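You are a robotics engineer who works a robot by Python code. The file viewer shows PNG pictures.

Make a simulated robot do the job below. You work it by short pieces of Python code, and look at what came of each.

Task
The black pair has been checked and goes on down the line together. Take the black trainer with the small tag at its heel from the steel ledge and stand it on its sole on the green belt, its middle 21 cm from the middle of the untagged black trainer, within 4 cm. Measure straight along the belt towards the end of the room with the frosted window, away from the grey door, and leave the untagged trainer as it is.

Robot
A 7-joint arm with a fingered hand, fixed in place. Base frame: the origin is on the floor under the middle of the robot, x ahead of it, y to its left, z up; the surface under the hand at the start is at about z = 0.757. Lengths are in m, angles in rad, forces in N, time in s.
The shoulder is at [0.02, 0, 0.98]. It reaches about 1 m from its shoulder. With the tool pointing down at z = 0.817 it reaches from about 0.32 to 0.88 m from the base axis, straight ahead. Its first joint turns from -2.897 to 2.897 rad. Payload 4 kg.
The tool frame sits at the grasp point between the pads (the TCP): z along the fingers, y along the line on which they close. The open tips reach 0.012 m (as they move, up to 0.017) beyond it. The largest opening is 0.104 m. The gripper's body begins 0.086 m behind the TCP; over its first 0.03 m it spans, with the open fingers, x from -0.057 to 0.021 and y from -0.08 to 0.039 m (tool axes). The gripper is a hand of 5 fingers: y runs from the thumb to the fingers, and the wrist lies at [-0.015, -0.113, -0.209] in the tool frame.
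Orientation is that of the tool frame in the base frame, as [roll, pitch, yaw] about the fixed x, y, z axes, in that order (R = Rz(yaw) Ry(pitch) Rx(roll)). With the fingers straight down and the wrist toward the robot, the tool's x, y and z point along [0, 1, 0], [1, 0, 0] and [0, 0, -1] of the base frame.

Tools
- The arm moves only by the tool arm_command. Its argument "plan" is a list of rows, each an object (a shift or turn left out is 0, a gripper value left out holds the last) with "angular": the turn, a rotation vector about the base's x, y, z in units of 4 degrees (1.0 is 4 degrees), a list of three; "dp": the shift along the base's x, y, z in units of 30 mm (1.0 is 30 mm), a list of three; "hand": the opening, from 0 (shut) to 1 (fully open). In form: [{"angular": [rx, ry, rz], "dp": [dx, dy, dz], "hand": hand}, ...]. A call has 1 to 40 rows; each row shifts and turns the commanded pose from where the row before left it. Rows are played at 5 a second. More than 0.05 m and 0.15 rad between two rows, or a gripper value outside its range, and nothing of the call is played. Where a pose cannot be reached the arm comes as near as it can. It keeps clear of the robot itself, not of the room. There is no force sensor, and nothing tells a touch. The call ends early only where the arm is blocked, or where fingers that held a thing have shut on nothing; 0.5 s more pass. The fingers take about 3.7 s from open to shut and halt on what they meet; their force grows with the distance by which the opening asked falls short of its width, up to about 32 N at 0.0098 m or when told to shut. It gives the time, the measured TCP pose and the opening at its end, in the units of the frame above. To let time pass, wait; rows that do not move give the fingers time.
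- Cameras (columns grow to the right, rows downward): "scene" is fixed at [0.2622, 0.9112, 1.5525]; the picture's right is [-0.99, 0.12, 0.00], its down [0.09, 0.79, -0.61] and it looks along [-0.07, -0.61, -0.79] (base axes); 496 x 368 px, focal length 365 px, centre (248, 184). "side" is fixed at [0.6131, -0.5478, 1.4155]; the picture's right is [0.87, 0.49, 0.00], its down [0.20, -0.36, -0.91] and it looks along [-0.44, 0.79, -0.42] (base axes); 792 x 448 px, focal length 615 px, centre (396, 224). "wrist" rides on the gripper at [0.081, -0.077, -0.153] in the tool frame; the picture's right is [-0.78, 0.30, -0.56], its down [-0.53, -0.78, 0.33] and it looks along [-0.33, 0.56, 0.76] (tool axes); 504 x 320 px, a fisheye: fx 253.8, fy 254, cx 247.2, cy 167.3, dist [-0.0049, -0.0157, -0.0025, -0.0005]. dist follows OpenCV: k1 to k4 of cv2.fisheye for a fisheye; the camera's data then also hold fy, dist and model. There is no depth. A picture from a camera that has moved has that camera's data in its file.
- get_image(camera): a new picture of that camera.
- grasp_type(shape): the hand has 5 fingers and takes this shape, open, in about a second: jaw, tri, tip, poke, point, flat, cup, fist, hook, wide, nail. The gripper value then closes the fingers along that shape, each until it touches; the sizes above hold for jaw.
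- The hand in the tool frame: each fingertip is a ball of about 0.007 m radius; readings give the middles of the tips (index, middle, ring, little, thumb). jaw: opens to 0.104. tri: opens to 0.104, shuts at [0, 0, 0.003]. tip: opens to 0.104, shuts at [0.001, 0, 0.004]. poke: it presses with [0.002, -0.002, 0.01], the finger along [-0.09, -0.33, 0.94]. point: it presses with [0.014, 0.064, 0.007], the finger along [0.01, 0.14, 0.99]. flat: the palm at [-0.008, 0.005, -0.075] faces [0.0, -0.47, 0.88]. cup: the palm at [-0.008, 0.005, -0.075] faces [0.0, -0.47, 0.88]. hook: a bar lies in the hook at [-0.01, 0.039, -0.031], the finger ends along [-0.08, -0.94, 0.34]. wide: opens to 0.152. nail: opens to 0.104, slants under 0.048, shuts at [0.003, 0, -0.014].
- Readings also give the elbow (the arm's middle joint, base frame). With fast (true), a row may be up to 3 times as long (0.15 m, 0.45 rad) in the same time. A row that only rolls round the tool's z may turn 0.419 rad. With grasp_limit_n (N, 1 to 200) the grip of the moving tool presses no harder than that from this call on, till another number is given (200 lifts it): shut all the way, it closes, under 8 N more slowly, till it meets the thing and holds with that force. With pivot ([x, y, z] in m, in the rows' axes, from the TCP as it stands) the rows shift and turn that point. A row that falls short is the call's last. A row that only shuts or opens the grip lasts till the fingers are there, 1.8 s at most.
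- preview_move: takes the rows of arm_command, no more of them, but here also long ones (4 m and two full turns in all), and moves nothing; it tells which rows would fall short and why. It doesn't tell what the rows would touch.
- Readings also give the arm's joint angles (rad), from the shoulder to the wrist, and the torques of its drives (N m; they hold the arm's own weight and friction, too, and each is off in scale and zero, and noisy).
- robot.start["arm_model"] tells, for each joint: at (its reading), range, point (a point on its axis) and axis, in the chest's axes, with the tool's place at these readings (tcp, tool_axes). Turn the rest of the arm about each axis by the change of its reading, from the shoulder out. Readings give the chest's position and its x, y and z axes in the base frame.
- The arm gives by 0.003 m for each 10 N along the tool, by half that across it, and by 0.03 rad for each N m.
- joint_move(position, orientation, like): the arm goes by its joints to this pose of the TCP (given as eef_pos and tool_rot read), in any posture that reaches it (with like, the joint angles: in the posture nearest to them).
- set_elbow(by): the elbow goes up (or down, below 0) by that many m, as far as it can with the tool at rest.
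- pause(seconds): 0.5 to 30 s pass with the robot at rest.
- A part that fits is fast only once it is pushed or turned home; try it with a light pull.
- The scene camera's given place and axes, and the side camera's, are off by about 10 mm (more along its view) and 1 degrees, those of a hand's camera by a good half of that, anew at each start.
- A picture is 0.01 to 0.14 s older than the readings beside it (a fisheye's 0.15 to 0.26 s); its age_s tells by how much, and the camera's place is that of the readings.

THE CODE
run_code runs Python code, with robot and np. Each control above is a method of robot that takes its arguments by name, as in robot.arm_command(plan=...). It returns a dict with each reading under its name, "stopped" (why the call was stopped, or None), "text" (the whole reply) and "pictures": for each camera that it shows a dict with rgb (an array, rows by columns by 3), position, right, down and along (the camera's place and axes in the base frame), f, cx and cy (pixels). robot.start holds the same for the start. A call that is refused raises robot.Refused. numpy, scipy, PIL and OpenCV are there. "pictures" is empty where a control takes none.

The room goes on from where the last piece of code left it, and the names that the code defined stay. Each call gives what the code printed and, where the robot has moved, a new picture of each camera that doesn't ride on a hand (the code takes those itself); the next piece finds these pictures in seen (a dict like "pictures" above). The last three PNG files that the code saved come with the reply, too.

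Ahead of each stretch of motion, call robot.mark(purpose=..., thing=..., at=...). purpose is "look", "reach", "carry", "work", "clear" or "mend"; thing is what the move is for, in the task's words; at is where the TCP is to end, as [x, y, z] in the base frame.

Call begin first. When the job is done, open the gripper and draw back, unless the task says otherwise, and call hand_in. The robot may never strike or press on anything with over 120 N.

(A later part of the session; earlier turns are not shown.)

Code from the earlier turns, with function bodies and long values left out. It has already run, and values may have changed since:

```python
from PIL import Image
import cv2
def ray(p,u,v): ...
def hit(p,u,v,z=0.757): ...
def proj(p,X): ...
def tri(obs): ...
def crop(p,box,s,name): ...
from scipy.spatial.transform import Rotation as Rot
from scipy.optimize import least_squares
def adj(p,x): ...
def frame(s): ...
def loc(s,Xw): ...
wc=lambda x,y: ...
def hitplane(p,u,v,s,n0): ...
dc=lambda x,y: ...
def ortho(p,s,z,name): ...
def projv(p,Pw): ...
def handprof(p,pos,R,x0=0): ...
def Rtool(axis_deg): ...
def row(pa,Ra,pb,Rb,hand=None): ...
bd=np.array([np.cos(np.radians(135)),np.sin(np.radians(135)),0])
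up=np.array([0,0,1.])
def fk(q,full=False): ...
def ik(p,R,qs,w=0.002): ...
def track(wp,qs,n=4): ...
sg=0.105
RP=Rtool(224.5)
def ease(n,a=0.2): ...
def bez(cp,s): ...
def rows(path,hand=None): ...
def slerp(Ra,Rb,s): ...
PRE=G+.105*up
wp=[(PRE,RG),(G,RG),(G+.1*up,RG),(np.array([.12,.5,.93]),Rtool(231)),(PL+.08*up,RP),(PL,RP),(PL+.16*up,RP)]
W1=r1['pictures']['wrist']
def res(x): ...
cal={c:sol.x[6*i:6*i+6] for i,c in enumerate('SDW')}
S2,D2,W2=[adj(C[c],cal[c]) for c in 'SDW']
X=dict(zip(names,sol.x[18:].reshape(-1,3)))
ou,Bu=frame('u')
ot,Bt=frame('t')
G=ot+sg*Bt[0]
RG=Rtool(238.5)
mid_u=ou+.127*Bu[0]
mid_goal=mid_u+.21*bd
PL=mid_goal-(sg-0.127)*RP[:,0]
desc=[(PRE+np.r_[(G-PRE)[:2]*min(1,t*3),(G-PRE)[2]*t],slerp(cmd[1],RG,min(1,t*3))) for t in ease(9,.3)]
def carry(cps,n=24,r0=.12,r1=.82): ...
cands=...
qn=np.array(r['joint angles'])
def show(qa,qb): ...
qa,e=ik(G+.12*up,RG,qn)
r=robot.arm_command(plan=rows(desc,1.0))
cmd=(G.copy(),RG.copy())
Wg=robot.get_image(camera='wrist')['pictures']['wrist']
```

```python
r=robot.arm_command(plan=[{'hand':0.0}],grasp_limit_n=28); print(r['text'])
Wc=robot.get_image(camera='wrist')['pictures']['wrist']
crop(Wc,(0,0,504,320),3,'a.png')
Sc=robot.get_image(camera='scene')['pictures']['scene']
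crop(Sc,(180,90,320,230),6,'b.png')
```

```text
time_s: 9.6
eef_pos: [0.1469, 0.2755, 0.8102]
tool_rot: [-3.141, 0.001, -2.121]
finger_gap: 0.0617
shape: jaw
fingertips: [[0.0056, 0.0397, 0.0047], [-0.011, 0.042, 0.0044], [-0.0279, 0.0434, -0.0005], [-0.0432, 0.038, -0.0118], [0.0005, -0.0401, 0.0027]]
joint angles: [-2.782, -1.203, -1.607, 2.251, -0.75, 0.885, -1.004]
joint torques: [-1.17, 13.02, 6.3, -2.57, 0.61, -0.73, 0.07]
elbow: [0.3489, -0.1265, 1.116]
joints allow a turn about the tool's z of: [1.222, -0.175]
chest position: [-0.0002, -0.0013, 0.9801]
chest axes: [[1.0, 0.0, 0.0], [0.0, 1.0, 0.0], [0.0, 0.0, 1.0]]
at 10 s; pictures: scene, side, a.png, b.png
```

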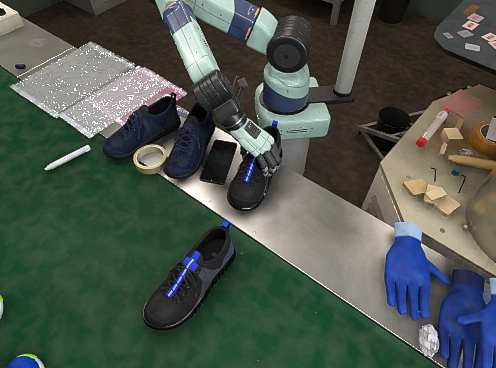

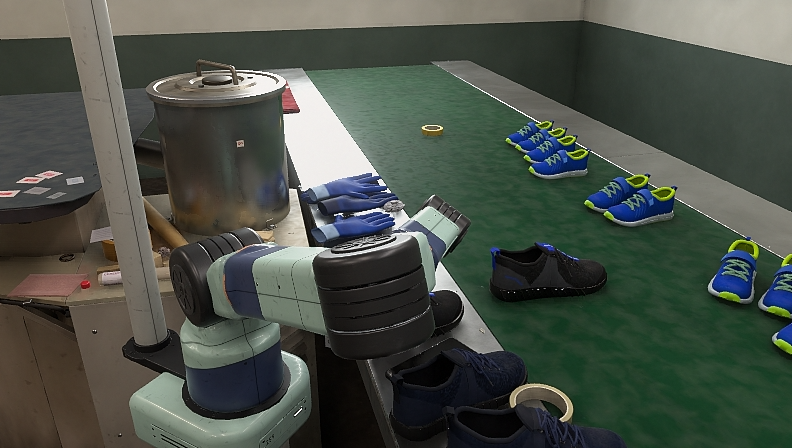

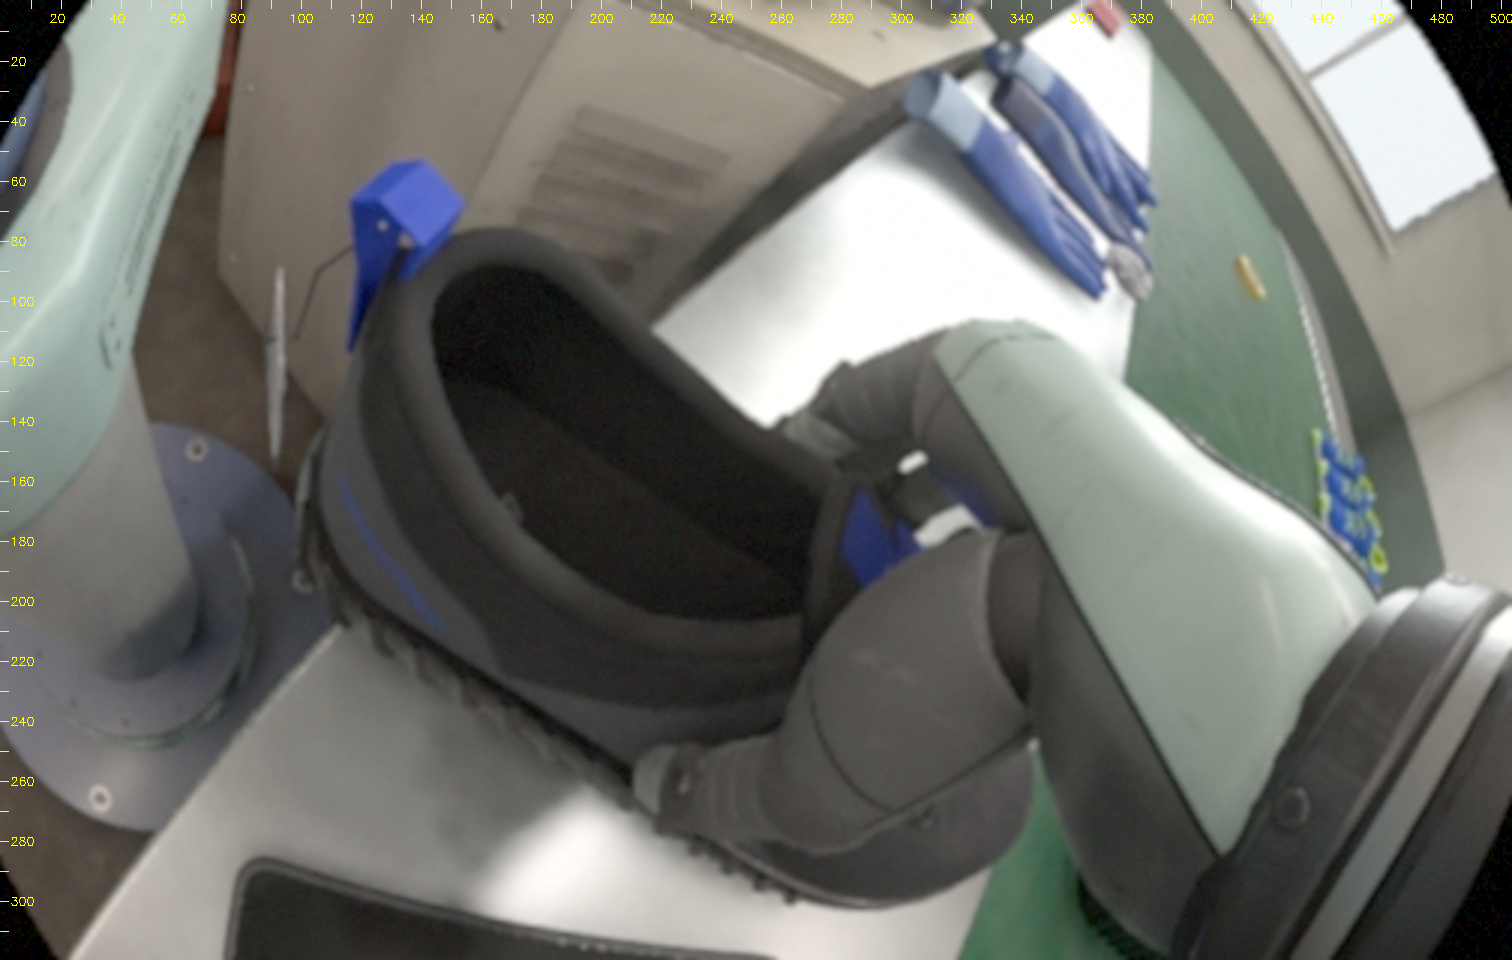

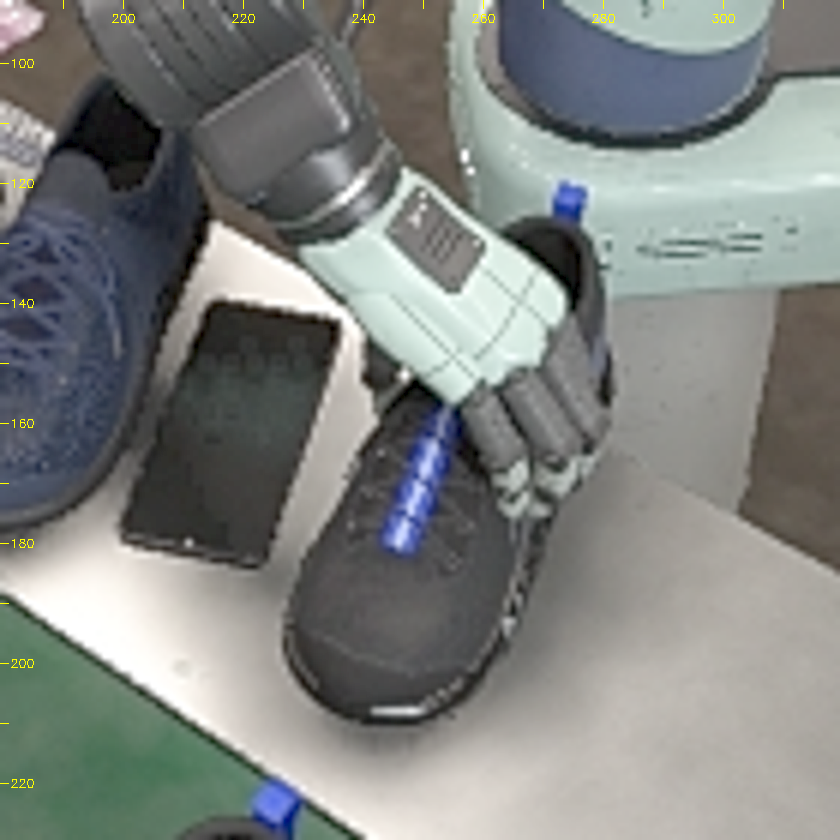

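```python
qg=np.array(r['joint angles'])
def metrics(qa,qb):
    ps=[fk(qa+(qb-qa)*t) for t in np.linspace(0,1,21)]; a,b=ps[0][0],ps[-1][0]; d=(b-a)/np.linalg.norm(b-a)
    dev=max(np.linalg.norm((p-a)-d*((p-a)@d)) for p,R in ps); tilt=max(np.degrees(np.arccos(np.clip(-R[2,2],-1,1))) for p,R in ps)
    return round(dev,3),round(tilt),round(max(p[2] for p,R in ps),3)
for lift in [[0,0,.12],[0,0.02,.16],[0,.04,.2]]:
    qa=qg.copy()
    for t in np.linspace(0,1,5)[1:]: qa,e=ik(G+np.array(lift)*t,RG,qa)
    print('lift',lift,np.round(qa,2))
    for end in [PL+.08*up,PL+.14*up,np.array([.165,.66,.96]),np.array([.16,.6,1.0])]:
        for like in [[-1.5,1.1,-.9,.85,1.4,1.3,-1.6],[-1.6,1.3,-1.3,.85,1.7,1.5,-1.6]]:
            qb,e=ik(end,RP,np.array(like)); print('  ',np.round(end,3),np.round(qb,2),metrics(qa,qb))
```

```text
lift [0, 0, 0.12] [-2.71 -1.11 -1.28  2.15 -0.52  1.12 -0.94]
   [0.177 0.712 0.888] [-1.51  1.12 -0.86  0.82  1.41  1.38 -1.53] (np.float64(0.264), 14, np.float64(1.177))
   [0.177 0.712 0.888] [-1.59  1.25 -1.24  0.82  1.76  1.53 -1.53] (np.float64(0.265), 9, np.float64(1.178))
   [0.177 0.712 0.948] [-1.49  1.07 -0.88  0.73  1.38  1.46 -1.44] (np.float64(0.268), 14, np.float64(1.204))
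   [0.177 0.712 0.948] [-1.56  1.19 -1.27  0.73  1.74  1.59 -1.44] (np.float64(0.272), 10, np.float64(1.209))
   [0.165 0.66  0.96 ] [-1.61  0.93 -0.92  1.03  1.34  1.44 -1.57] (np.float64(0.214), 9, np.float64(1.156))
   [0.165 0.66  0.96 ] [-1.71  1.1  -1.32  1.03  1.69  1.63 -1.58] (np.float64(0.21), 7, np.float64(1.153))
   [0.16 0.6  1.  ] [-1.7   0.76 -0.98  1.23  1.26  1.46 -1.63] (np.float64(0.172), 6, np.float64(1.13))
   [0.16 0.6  1.  ] [-1.82  0.99 -1.41  1.23  1.62  1.71 -1.66] (np.float64(0.164), 10, np.float64(1.124))
lift [0, 0.02, 0.16] [-2.77 -1.06 -1.22  2.05 -0.47  1.18 -0.9 ]
   [0.177 0.712 0.888] [-1.51  1.12 -0.86  0.82  1.41  1.38 -1.53] (np.float64(0.248), 14, np.float64(1.191))
   [0.177 0.712 0.888] [-1.59  1.25 -1.24  0.82  1.76  1.53 -1.53] (np.float64(0.248), 9, np.float64(1.189))
   [0.177 0.712 0.948] [-1.49  1.07 -0.88  0.73  1.38  1.46 -1.44] (np.float64(0.253), 13, np.float64(1.216))
   [0.177 0.712 0.948] [-1.56  1.19 -1.27  0.73  1.74  1.59 -1.44] (np.float64(0.256), 9, np.float64(1.218))
   [0.165 0.66  0.96 ] [-1.61  0.93 -0.92  1.03  1.34  1.44 -1.57] (np.float64(0.202), 9, np.float64(1.169))
   [0.165 0.66  0.96 ] [-1.71  1.1  -1.32  1.03  1.69  1.63 -1.58] (np.float64(0.196), 5, np.float64(1.163))
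   [0.16 0.6  1.  ] [-1.7   0.76 -0.98  1.23  1.26  1.46 -1.63] (np.float64(0.162), 5, np.float64(1.142))
   [0.16 0.6  1.  ] [-1.82  0.99 -1.41  1.23  1.62  1.71 -1.66] (np.float64(0.152), 9, np.float64(1.134))
lift [0, 0.04, 0.2] [-2.82 -1.01 -1.19  1.94 -0.43  1.24 -0.88]
   [0.177 0.712 0.888] [-1.51  1.12 -0.86  0.82  1.41  1.38 -1.53] (np.float64(0.235), 14, np.float64(1.207))
   [0.177 0.712 0.888] [-1.59  1.25 -1.24  0.82  1.76  1.53 -1.53] (np.float64(0.233), 9, np.float64(1.203))
   [0.177 0.712 0.948] [-1.49  1.07 -0.88  0.73  1.38  1.46 -1.44] (np.float64(0.241), 13, np.float64(1.23))
   [0.177 0.712 0.948] [-1.56  1.19 -1.27  0.73  1.74  1.59 -1.44] (np.float64(0.242), 9, np.float64(1.23))
   [0.165 0.66  0.96 ] [-1.61  0.93 -0.92  1.03  1.34  1.44 -1.57] (np.float64(0.192), 9, np.float64(1.185))
   [0.165 0.66  0.96 ] [-1.71  1.1  -1.32  1.03  1.69  1.63 -1.58] (np.float64(0.184), 4, np.float64(1.177))
   [0.16 0.6  1.  ] [-1.7   0.76 -0.98  1.23  1.26  1.46 -1.63] (np.float64(0.153), 5, np.float64(1.158))
   [0.16 0.6  1.  ] [-1.82  0.99 -1.41  1.23  1.62  1.71 -1.66] (np.float64(0.142), 8, np.float64(1.146))
at 10 s; pictures: none, as the robot has not moved
```

```python
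robot.mark(purpose='carry',thing='black trainer with the small tag at its heel',at=PL.tolist())
LF=G+np.array([0,0,.14])
r=robot.arm_command(plan=rows([(G+(LF-G)*t,RG) for t in ease(8,.35)])); print(r['text'])
Wl=robot.get_image(camera='wrist')['pictures']['wrist']
crop(Wl,(0,0,504,320),3,'a.png')
MID=np.array([.165,.635,.97]); qb,e=ik(MID,RP,np.array([-1.7,.95,-1.15,1.1,1.5,1.55,-1.6])); print(qb,e,metrics(np.array(r['joint angles']),qb))
```

```text
time_s: 11.8
eef_pos: [0.1465, 0.2771, 0.9509]
tool_rot: [3.138, 0.001, -2.125]
finger_gap: 0.0595
shape: jaw
fingertips: [[0.0051, 0.0396, 0.0036], [-0.011, 0.042, 0.0044], [-0.0279, 0.0434, -0.0005], [-0.0419, 0.0383, -0.0123], [0.0001, -0.0402, 0.0029]]
joint angles: [-2.698, -1.089, -1.232, 2.119, -0.483, 1.155, -0.932]
joint torques: [-0.65, 12.22, 6.91, -6.51, 0.89, -0.69, -0.05]
elbow: [0.3247, -0.1423, 1.158]
joints allow a turn about the tool's z of: [4.363, -0.524]
chest position: [-0.0002, -0.0013, 0.9801]
chest axes: [[1.0, 0.0, 0.0], [0.0, 1.0, 0.0], [0.0, 0.0, 1.0]]
[-1.713   0.9572 -1.1507  1.124   1.4899  1.5494 -1.6283] 1.1558123127716106e-06 (np.float64(0.181), 4, np.float64(1.14))
at 12 s; pictures: scene, side, a.png
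```

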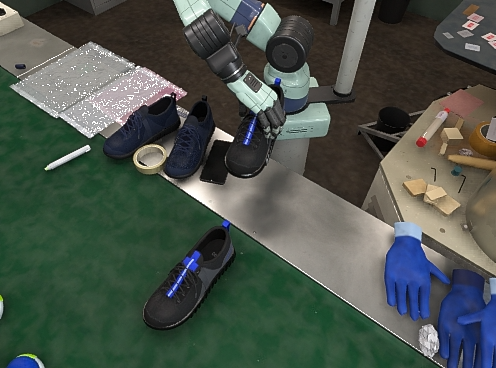

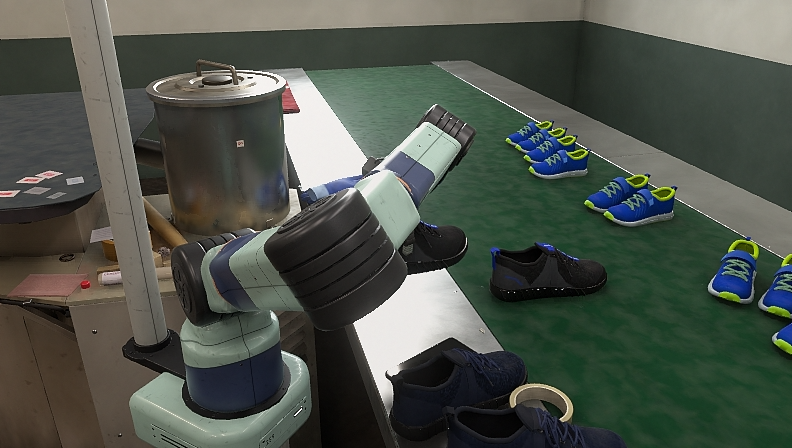

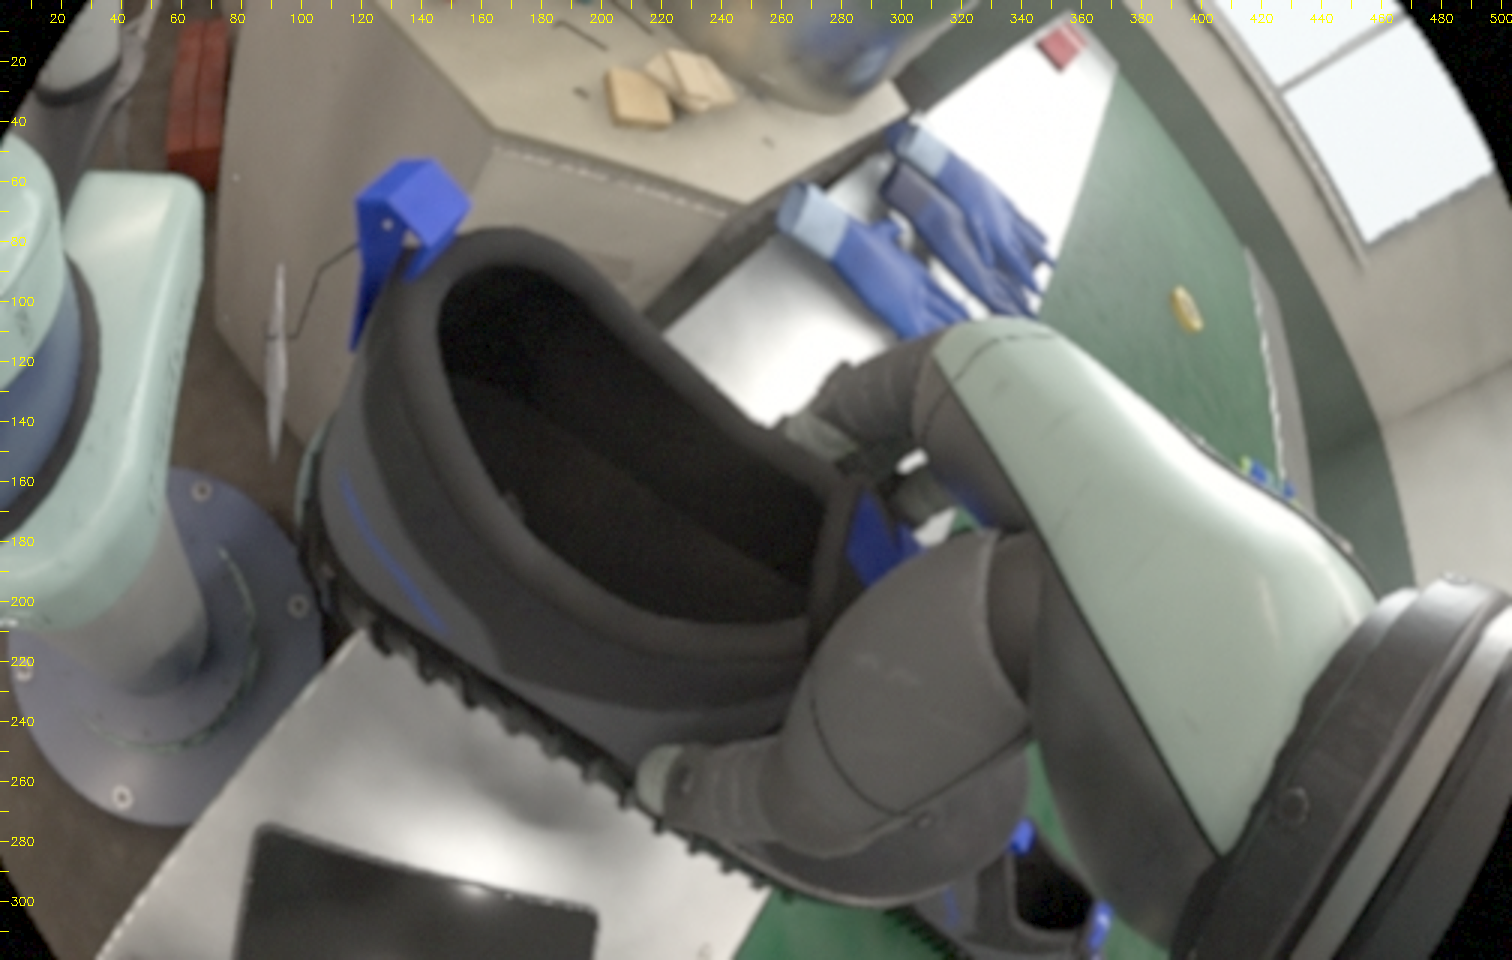

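```python
r=robot.joint_move(position=MID.tolist(),orientation=Rot.from_matrix(RP).as_euler('xyz').tolist(),like=qb.tolist()); print(r['text'])
Wm=robot.get_image(camera='wrist')['pictures']['wrist']
crop(Wm,(0,0,504,320),3,'a.png')
Dm=robot.get_image(camera='side')['pictures']['side']
crop(Dm,(380,90,630,310),5,'b.png')
```

```text
time_s: 16.6
eef_pos: [0.1535, 0.6025, 1.0301]
tool_rot: [-3.139, -0.002, -2.396]
finger_gap: 0.0191
shape: jaw
fingertips: [[0.0053, 0.012, 0.0016], [-0.0102, 0.0112, 0.0], [-0.0277, 0.0291, -0.0015], [-0.0433, 0.0318, -0.0121], [0.0009, 0.0065, -0.0055]]
joint angles: [-1.737, 0.754, -1.049, 1.189, 1.279, 1.503, -1.552]
joint torques: [-0.74, -19.34, -3.92, -7.7, 0.94, 0.01, -0.04]
elbow: [-0.023, 0.2563, 1.2598]
chest position: [-0.0001, -0.0011, 0.9801]
chest axes: [[1.0, 0.0, -0.0001], [0.0, 1.0, -0.0002], [0.0001, 0.0002, 1.0]]
stopped: the held thing left the tool; the commanded pose is now the measured one
at 17 s; pictures: scene, side, a.png, b.png
```

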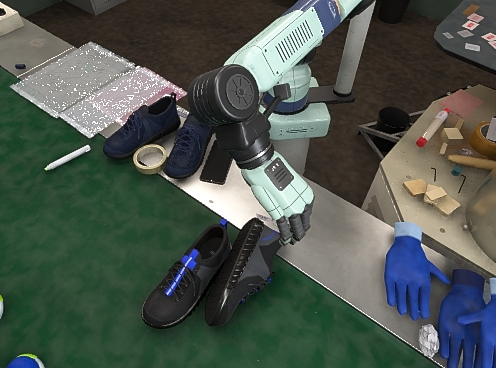

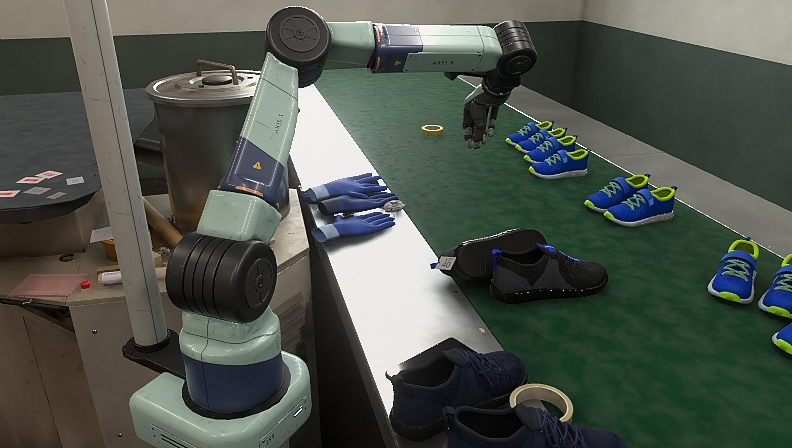

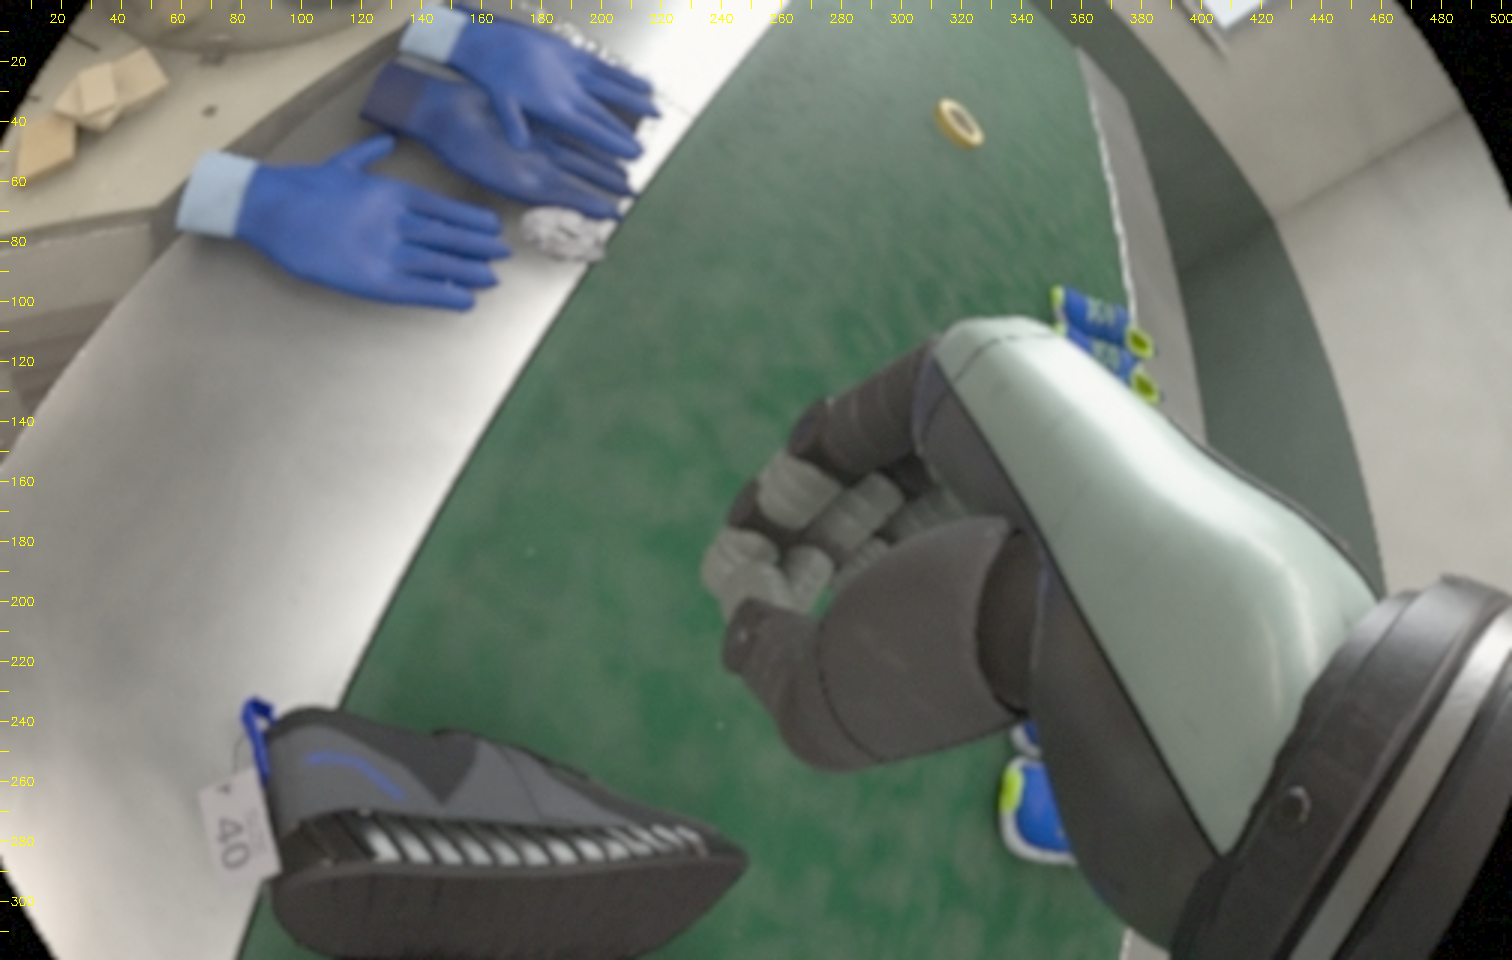

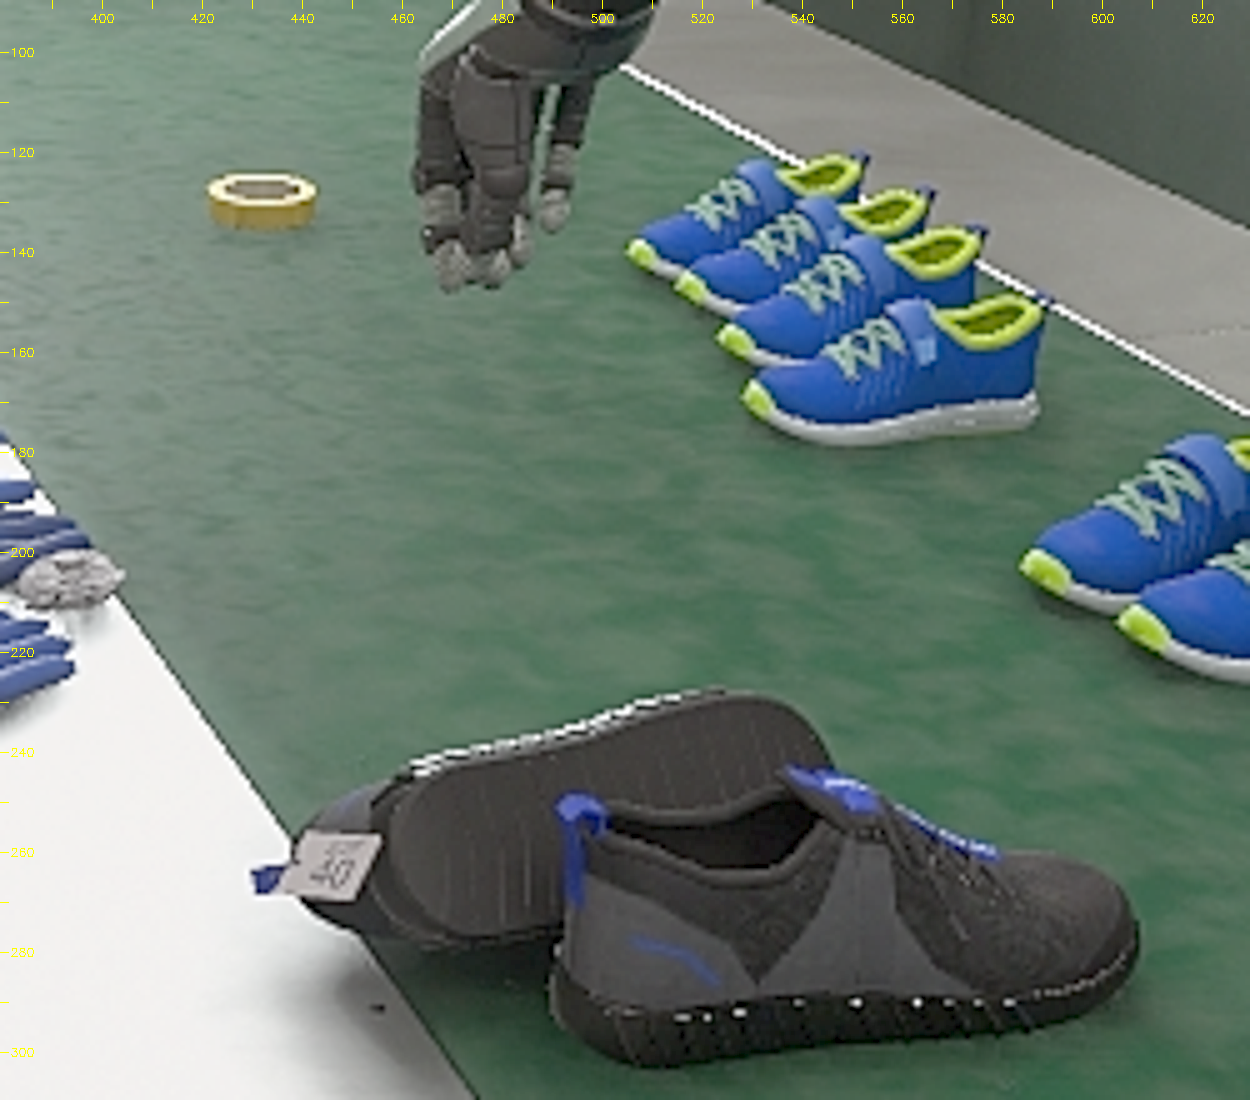

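```python
N={c:robot.get_image(camera=c)['pictures'][c] for c in ['scene','side','wrist']}
crop(N['scene'],(130,195,320,345),7,'a.png')
crop(N['side'],(415,210,615,315),7,'b.png')
crop(N['wrist'],(50,200,270,320),6,'c.png')
```

```text
at 17 s; pictures: a.png, b.png, c.png
```

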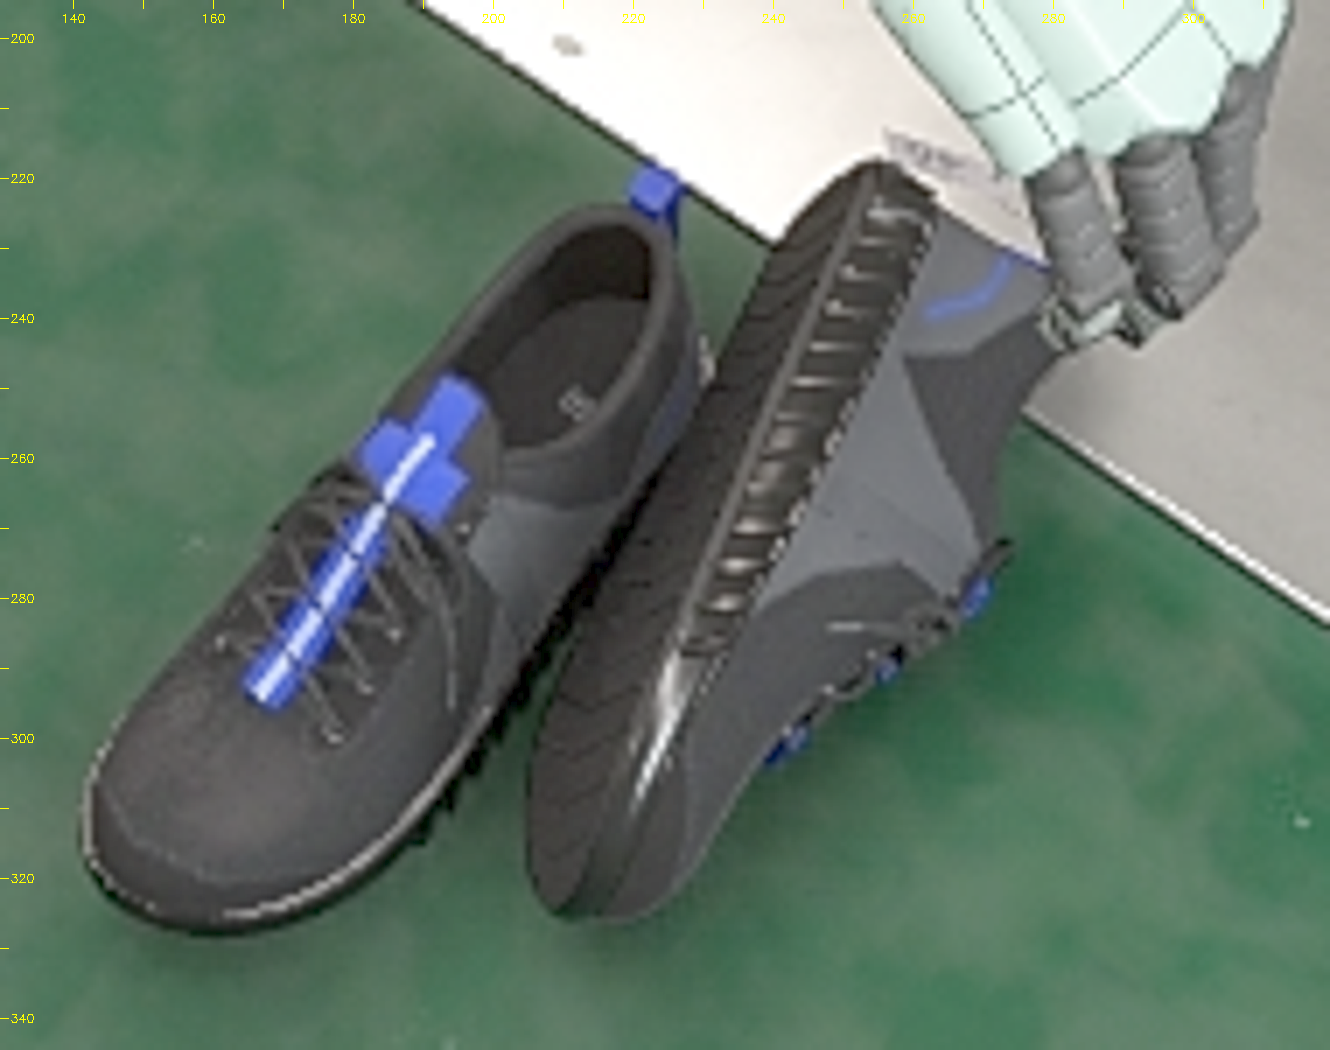

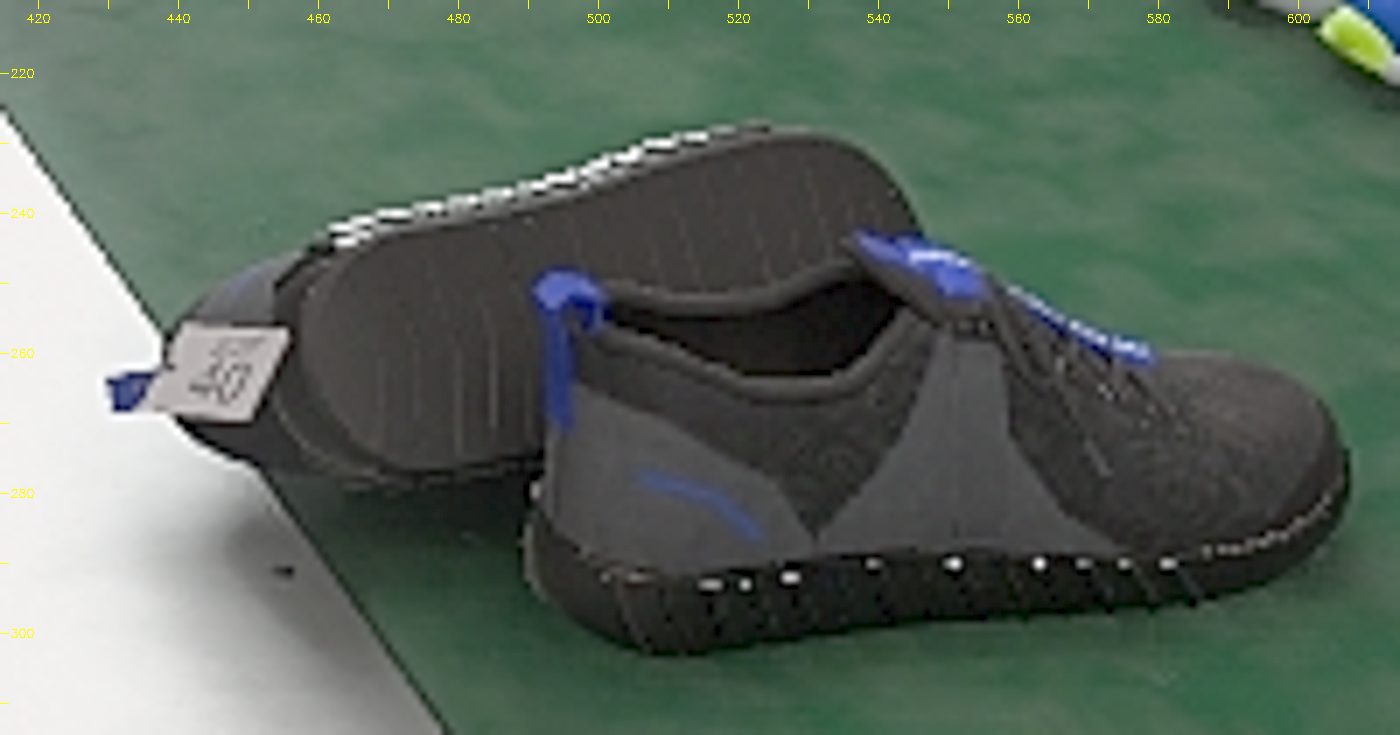

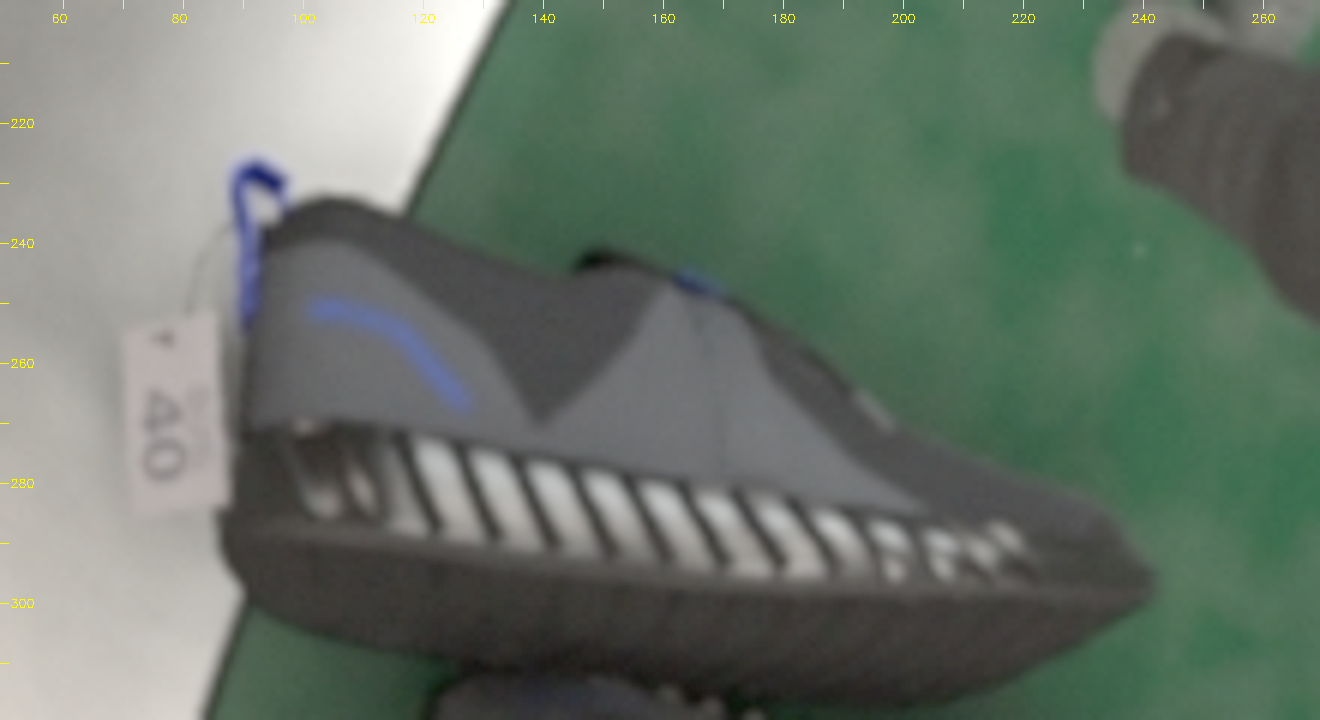

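```python
r=robot.pause(seconds=1.0); print(r['text'])
N2={c:robot.get_image(camera=c)['pictures'][c] for c in ['scene','side','wrist']}
crop(N2['scene'],(130,195,320,345),7,'a.png')
crop(N2['side'],(415,210,615,315),7,'b.png')
crop(N2['wrist'],(50,200,270,320),6,'c.png')
```

```text
time_s: 18.2
eef_pos: [0.1526, 0.5998, 1.0332]
tool_rot: [-3.139, -0.002, -2.396]
finger_gap: 0.0
shape: jaw
fingertips: [[0.0059, 0.0041, 0.0041], [-0.0105, 0.0016, 0.0032], [-0.0287, 0.0032, 0.0004], [-0.0427, 0.0058, -0.0124], [-0.0009, -0.0028, 0.0018]]
joint angles: [-1.74, 0.744, -1.047, 1.194, 1.271, 1.501, -1.55]
joint torques: [-0.64, -19.91, -4.05, -7.78, 0.78, -0.01, -0.07]
elbow: [-0.0225, 0.2534, 1.2613]
chest position: [-0.0002, -0.0013, 0.9801]
chest axes: [[1.0, 0.0, 0.0], [0.0, 1.0, 0.0], [0.0, 0.0, 1.0]]
at 18 s; pictures: scene, side, a.png, b.png, c.png
```

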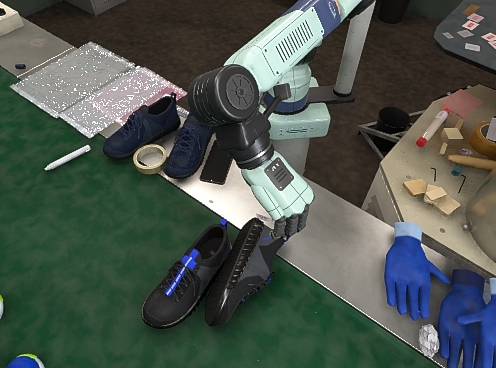

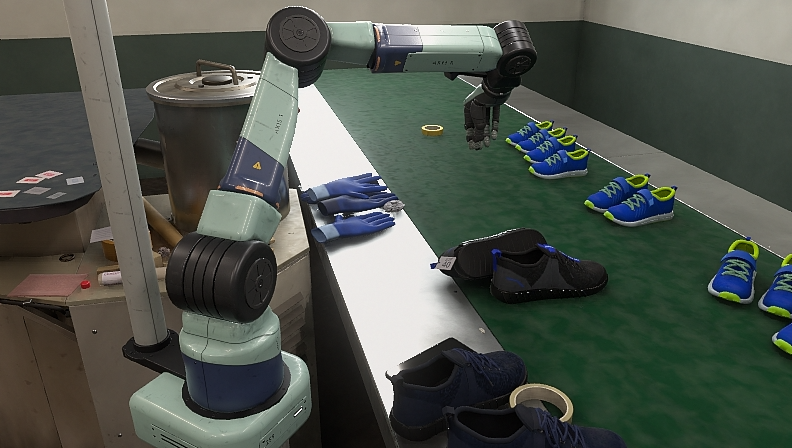

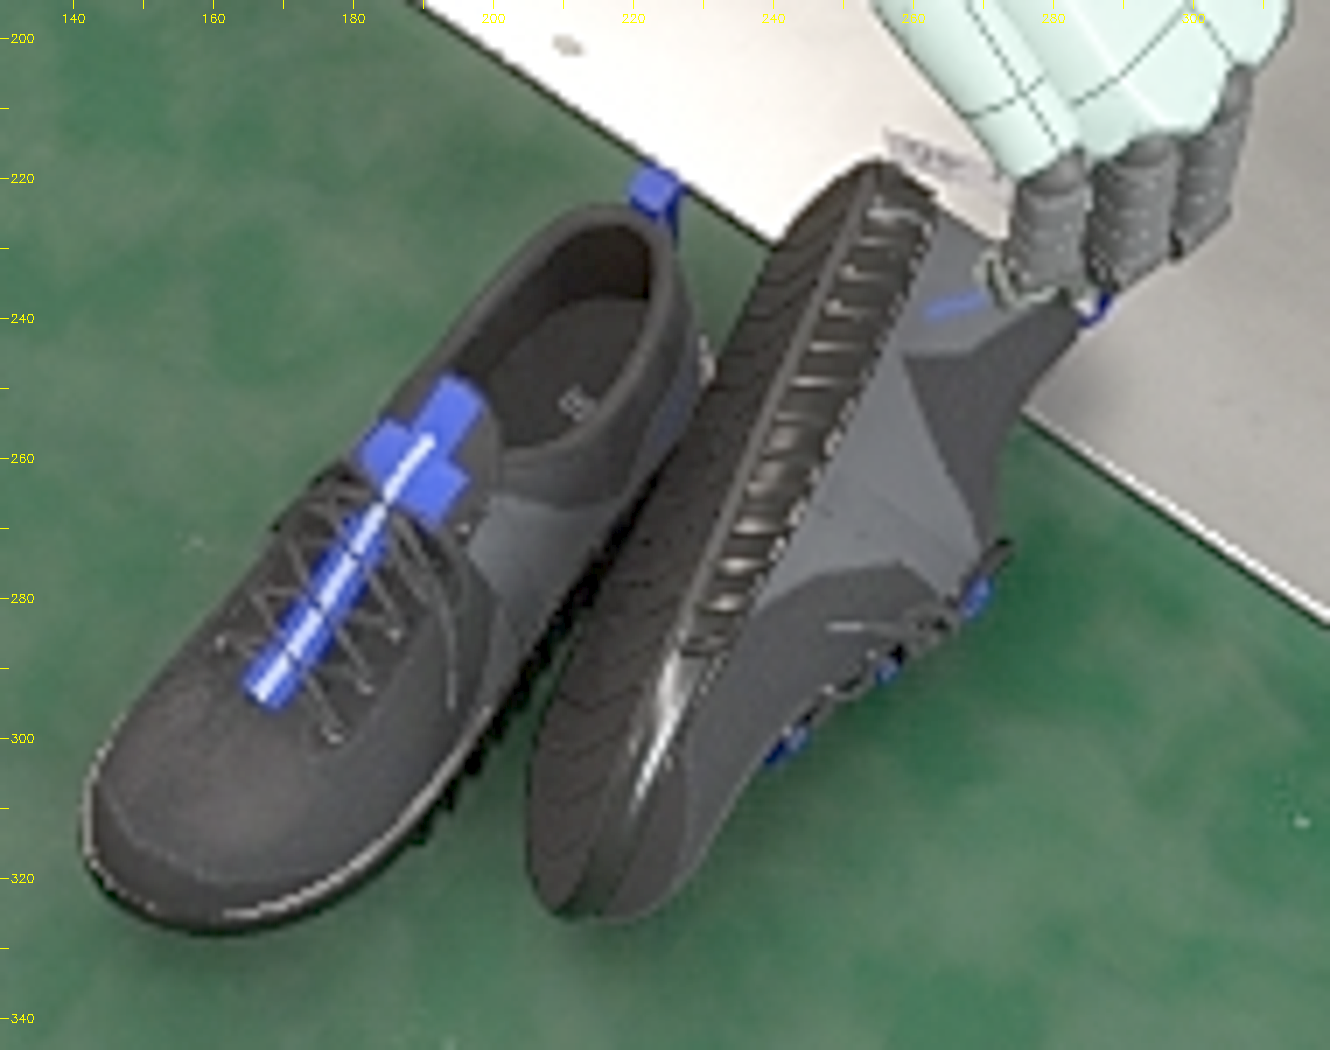

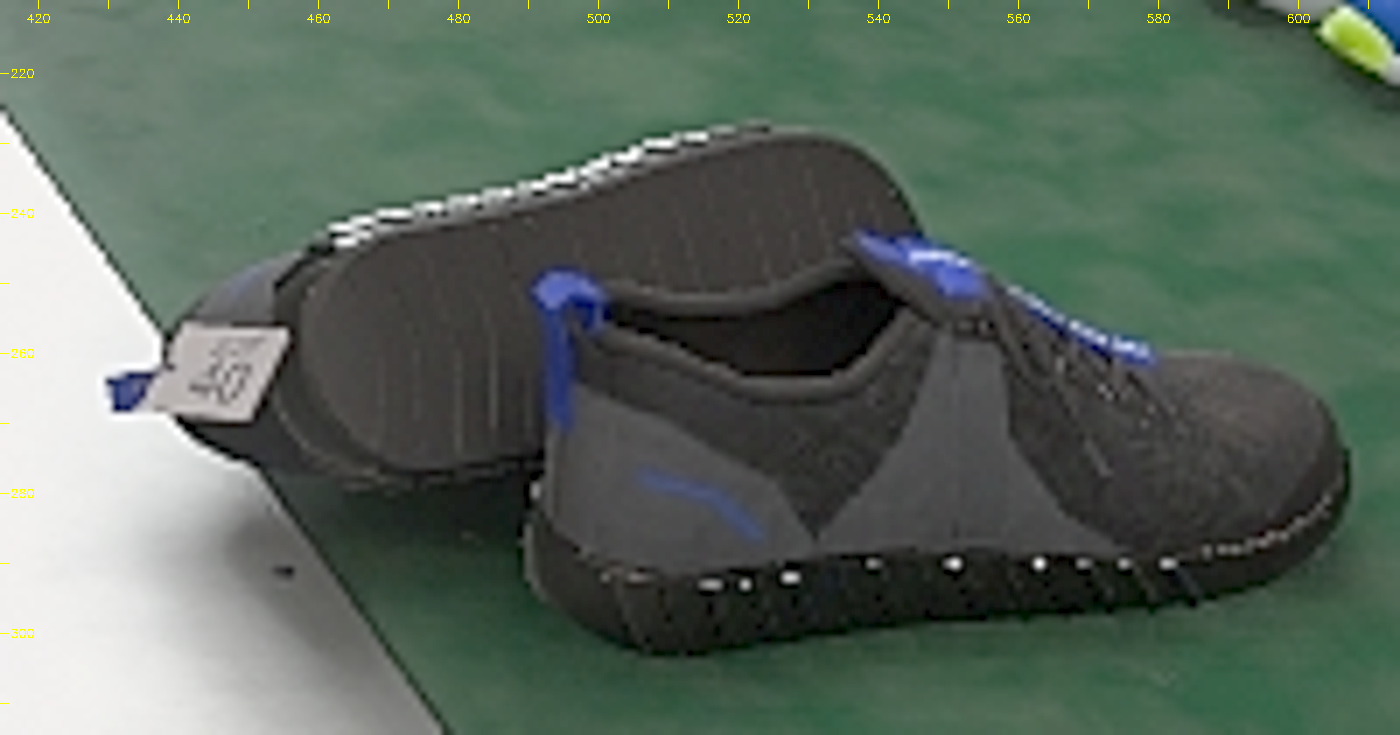

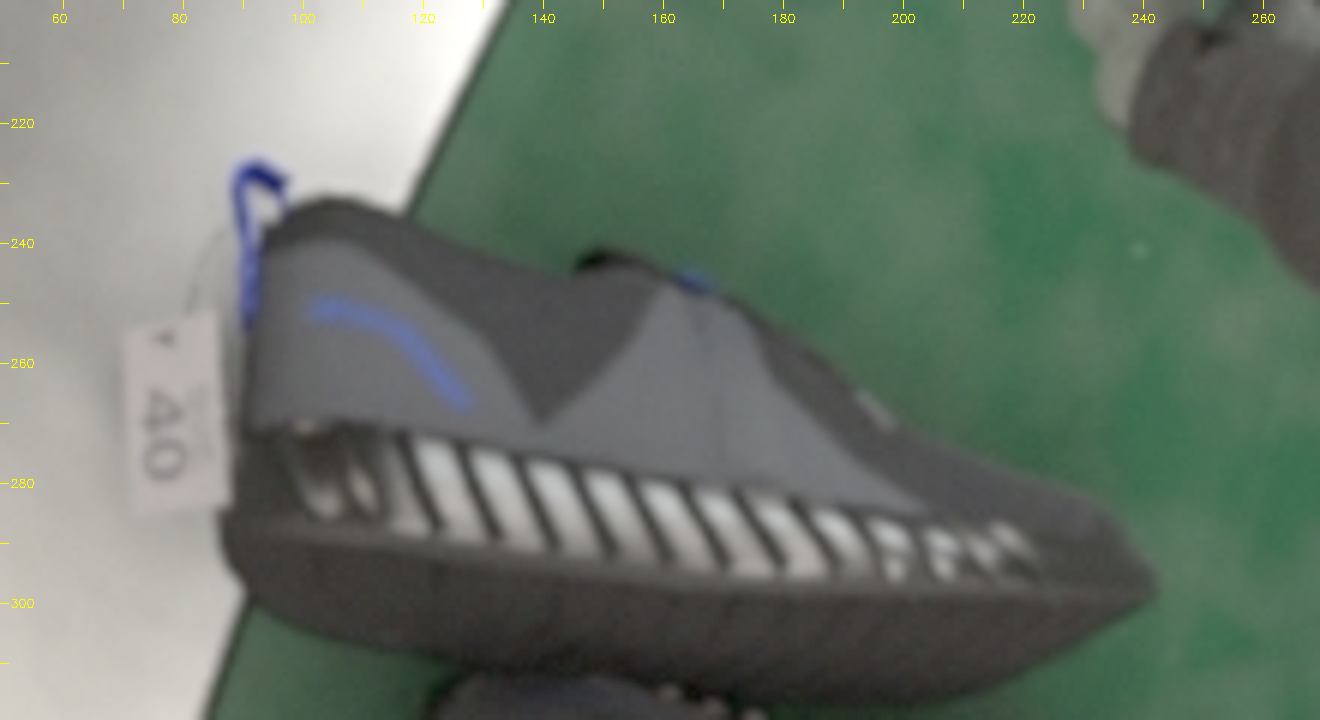

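```python
WN=adj(N2['wrist'],cal['W']); WG=adj(Wg,cal['W']); WX=adj(W1,cal['W'])
ot0=ot.copy(); ot0[2]=0.759
old={'tab':[(S2,274.3,122.1),(D2,338.7,296.5),(WX,109.2,157.2),(WG,138.5,69.5)],
'tong':[(S2,260.9,141.7),(D2,386.5,283.9),(WX,199.8,213.5),(WG,282.5,172.5)],
'w':[(S2,258.3,148.1),(D2,394.5,283.9),(WX,211.5,223.2)],
'end':[(S2,246.5,181.1),(D2,433.5,293.7)],
'V':[(D2,382.5,331.9),(WG,162.8,223.5)],'lr':[(D2,353.5,326.9),(WG,112.2,159.5)],'lf':[(D2,374.3,333.9),(WG,147.8,212.2)],'pf':[(D2,429.5,326.5)],'toe':[]}
new={'tab':[(WN,93.2,228.2),(D2,431.9,264.9),(S2,286.8,239.2)],'V':[(WN,139.5,270.7),(S2,258.5,244.9)],'lr':[(WN,101.2,251.2),(S2,273.2,231.1)],
'lf':[(WN,127.7,267.5),(S2,261.9,239.5)],'pf':[(WN,204.5,285),(S2,237.4,281.9)],'end':[(S2,239.2,303.4)],'tong':[(S2,273.5,271.9),(WN,148.2,242)],'toe':[(WN,241.5,296.2),(S2,213.5,325.5)],'w':[]}
ks=list(old)
L0=np.array([[0,0,.105],[.089,0,.108],[.105,0,.102],[.188,0,.058],[.064,-.037,.038],[.02,-.03,.05],[.05,-.037,.04],[.155,-.045,.025],[.254,0,.03]])
Ri=Rot.from_euler('xyz',[-107,0,50],degrees=True)
def f(x):
    R=Rot.from_rotvec(x[3:6]).as_matrix(); L=x[6:].reshape(-1,3); r=[]
    for k,l in zip(ks,L):
        for c,u,v in old[k]: r+=list((proj(c,ot0+Bt.T@l)-[u,v])/(3 if c is WG else 1.5 if c is WX else .8))
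        for c,u,v in new[k]: r+=list((proj(c,x[:3]+R@l)-[u,v])/(1.3 if c is WN else .8)/(2 if k=='tong' else 1))
    r.append(L[-1,1]/.006)
    return np.array(r)
so=least_squares(f,np.r_[.21,.5,.8,Ri.as_rotvec(),L0.ravel()]); print(so.cost)
of=so.x[:3]; Rf=Rot.from_rotvec(so.x[3:6]).as_matrix(); LM=dict(zip(ks,so.x[6:].reshape(-1,3)))
print(of,Rot.from_matrix(Rf).as_euler('xyz',degrees=True)); 
for k in LM: print(k,LM[k],of+Rf@LM[k])
U={'tab':[(S2,222.9,221.5),(D2,495.5,250.3)],'tong':[(S2,195.7,249.3),(D2,537,243.8)],'w':[(S2,191.1,256.9),(D2,544.6,246)],'end':[(S2,166.4,294.3),(D2,579.4,260)]}
XU={k:tri(o)[0] for k,o in U.items()}
for k in XU: print(k,XU[k],XU[k]-X['u_'+k])
# wire model
half=[(0,0),(.005,.018),(.02,.033),(.043,.037),(.073,.037),(.11,.040),(.13,.043),(.16,.046),(.19,.046),(.22,.037),(.245,.016),(.254,0)]
outl=half+[(s_,-n) for s_,n in half[::-1]]
col=[(.006,0,.095),(.012,.014,.094),(.025,.023,.091),(.048,.029,.083),(.07,.029,.081),(.085,.026,.088),(.1,.022,.095)]
WIRES=[np.array([(a,b,max(0,(a-.19))**2*4) for a,b in outl]),np.array([(a,b,.028) for a,b in outl]),np.array([(a,-b,c) for a,b,c in col[::-1]]+col),np.array([LM['tong'],LM['w'],LM['end'],LM['toe']])]
def overlay(p,cam,box,s,name,curves,dots=()):
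    crop(p,box,s,name); a=np.array(Image.open(name))
    for c in curves:
        u,v=projv(cam,c); cv2.polylines(a,[np.c_[(u-box[0]+.5)*s,(v-box[1]+.5)*s].astype(np.int32)],False,(255,255,0),1)
    for d in dots:
        u,v=proj(cam,d); cv2.circle(a,(int((u-box[0]+.5)*s),int((v-box[1]+.5)*s)),4,(255,0,0),-1)
    Image.fromarray(a).save(name)
cv=[of+w@Rf.T for w in WIRES]
overlay(N2['scene'],S2,(130,195,320,345),6,'a.png',cv); overlay(N2['wrist'],WN,(50,200,270,320),5,'b.png',cv)
overlay(Wg,WG,(60,30,380,320),4,'c.png',[ot0+w@Bt for w in WIRES])
print([c[:,2].min() for c in cv])
```

```text
9.743116855559135
[0.1909 0.464  0.8358] [-120.6661    6.2673   59.7499]
tab [0.0002 0.0001 0.1066] [0.1089 0.5052 0.7817]
tong [ 0.0896 -0.0018  0.1083] [0.1515 0.5832 0.7726]
w [ 0.1056 -0.0021  0.1025] [0.1639 0.5949 0.7741]
end [ 0.1876 -0.0003  0.0584] [0.2397 0.6477 0.786 ]
V [ 0.0636 -0.0336  0.0335] [0.1837 0.5429 0.8406]
lr [ 0.0126 -0.0244  0.0562] [0.1442 0.5047 0.8268]
lf [ 0.0483 -0.0332  0.0352] [0.1748 0.5303 0.8411]
pf [ 0.158  -0.04    0.0201] [0.2388 0.621  0.8426]
toe [ 0.2509 -0.0043  0.0235] [0.2967 0.69   0.8002]
tab [0.2559 0.4867 0.863 ] [ 0.0058 -0.0041  0.0001]
tong [0.3185 0.5496 0.8662] [ 0.0036 -0.0049 -0.0006]
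w [0.3301 0.5624 0.8589] [ 0.0034 -0.0048  0.0001]
end [0.3892 0.6202 0.8167] [ 0.0028 -0.0031  0.0002]
[np.float64(0.7757391344805372), np.float64(0.761543512602692), np.float64(0.7579207060114422), np.float64(0.772640704179808)]
at 18 s; pictures: a.png, b.png, c.png
```

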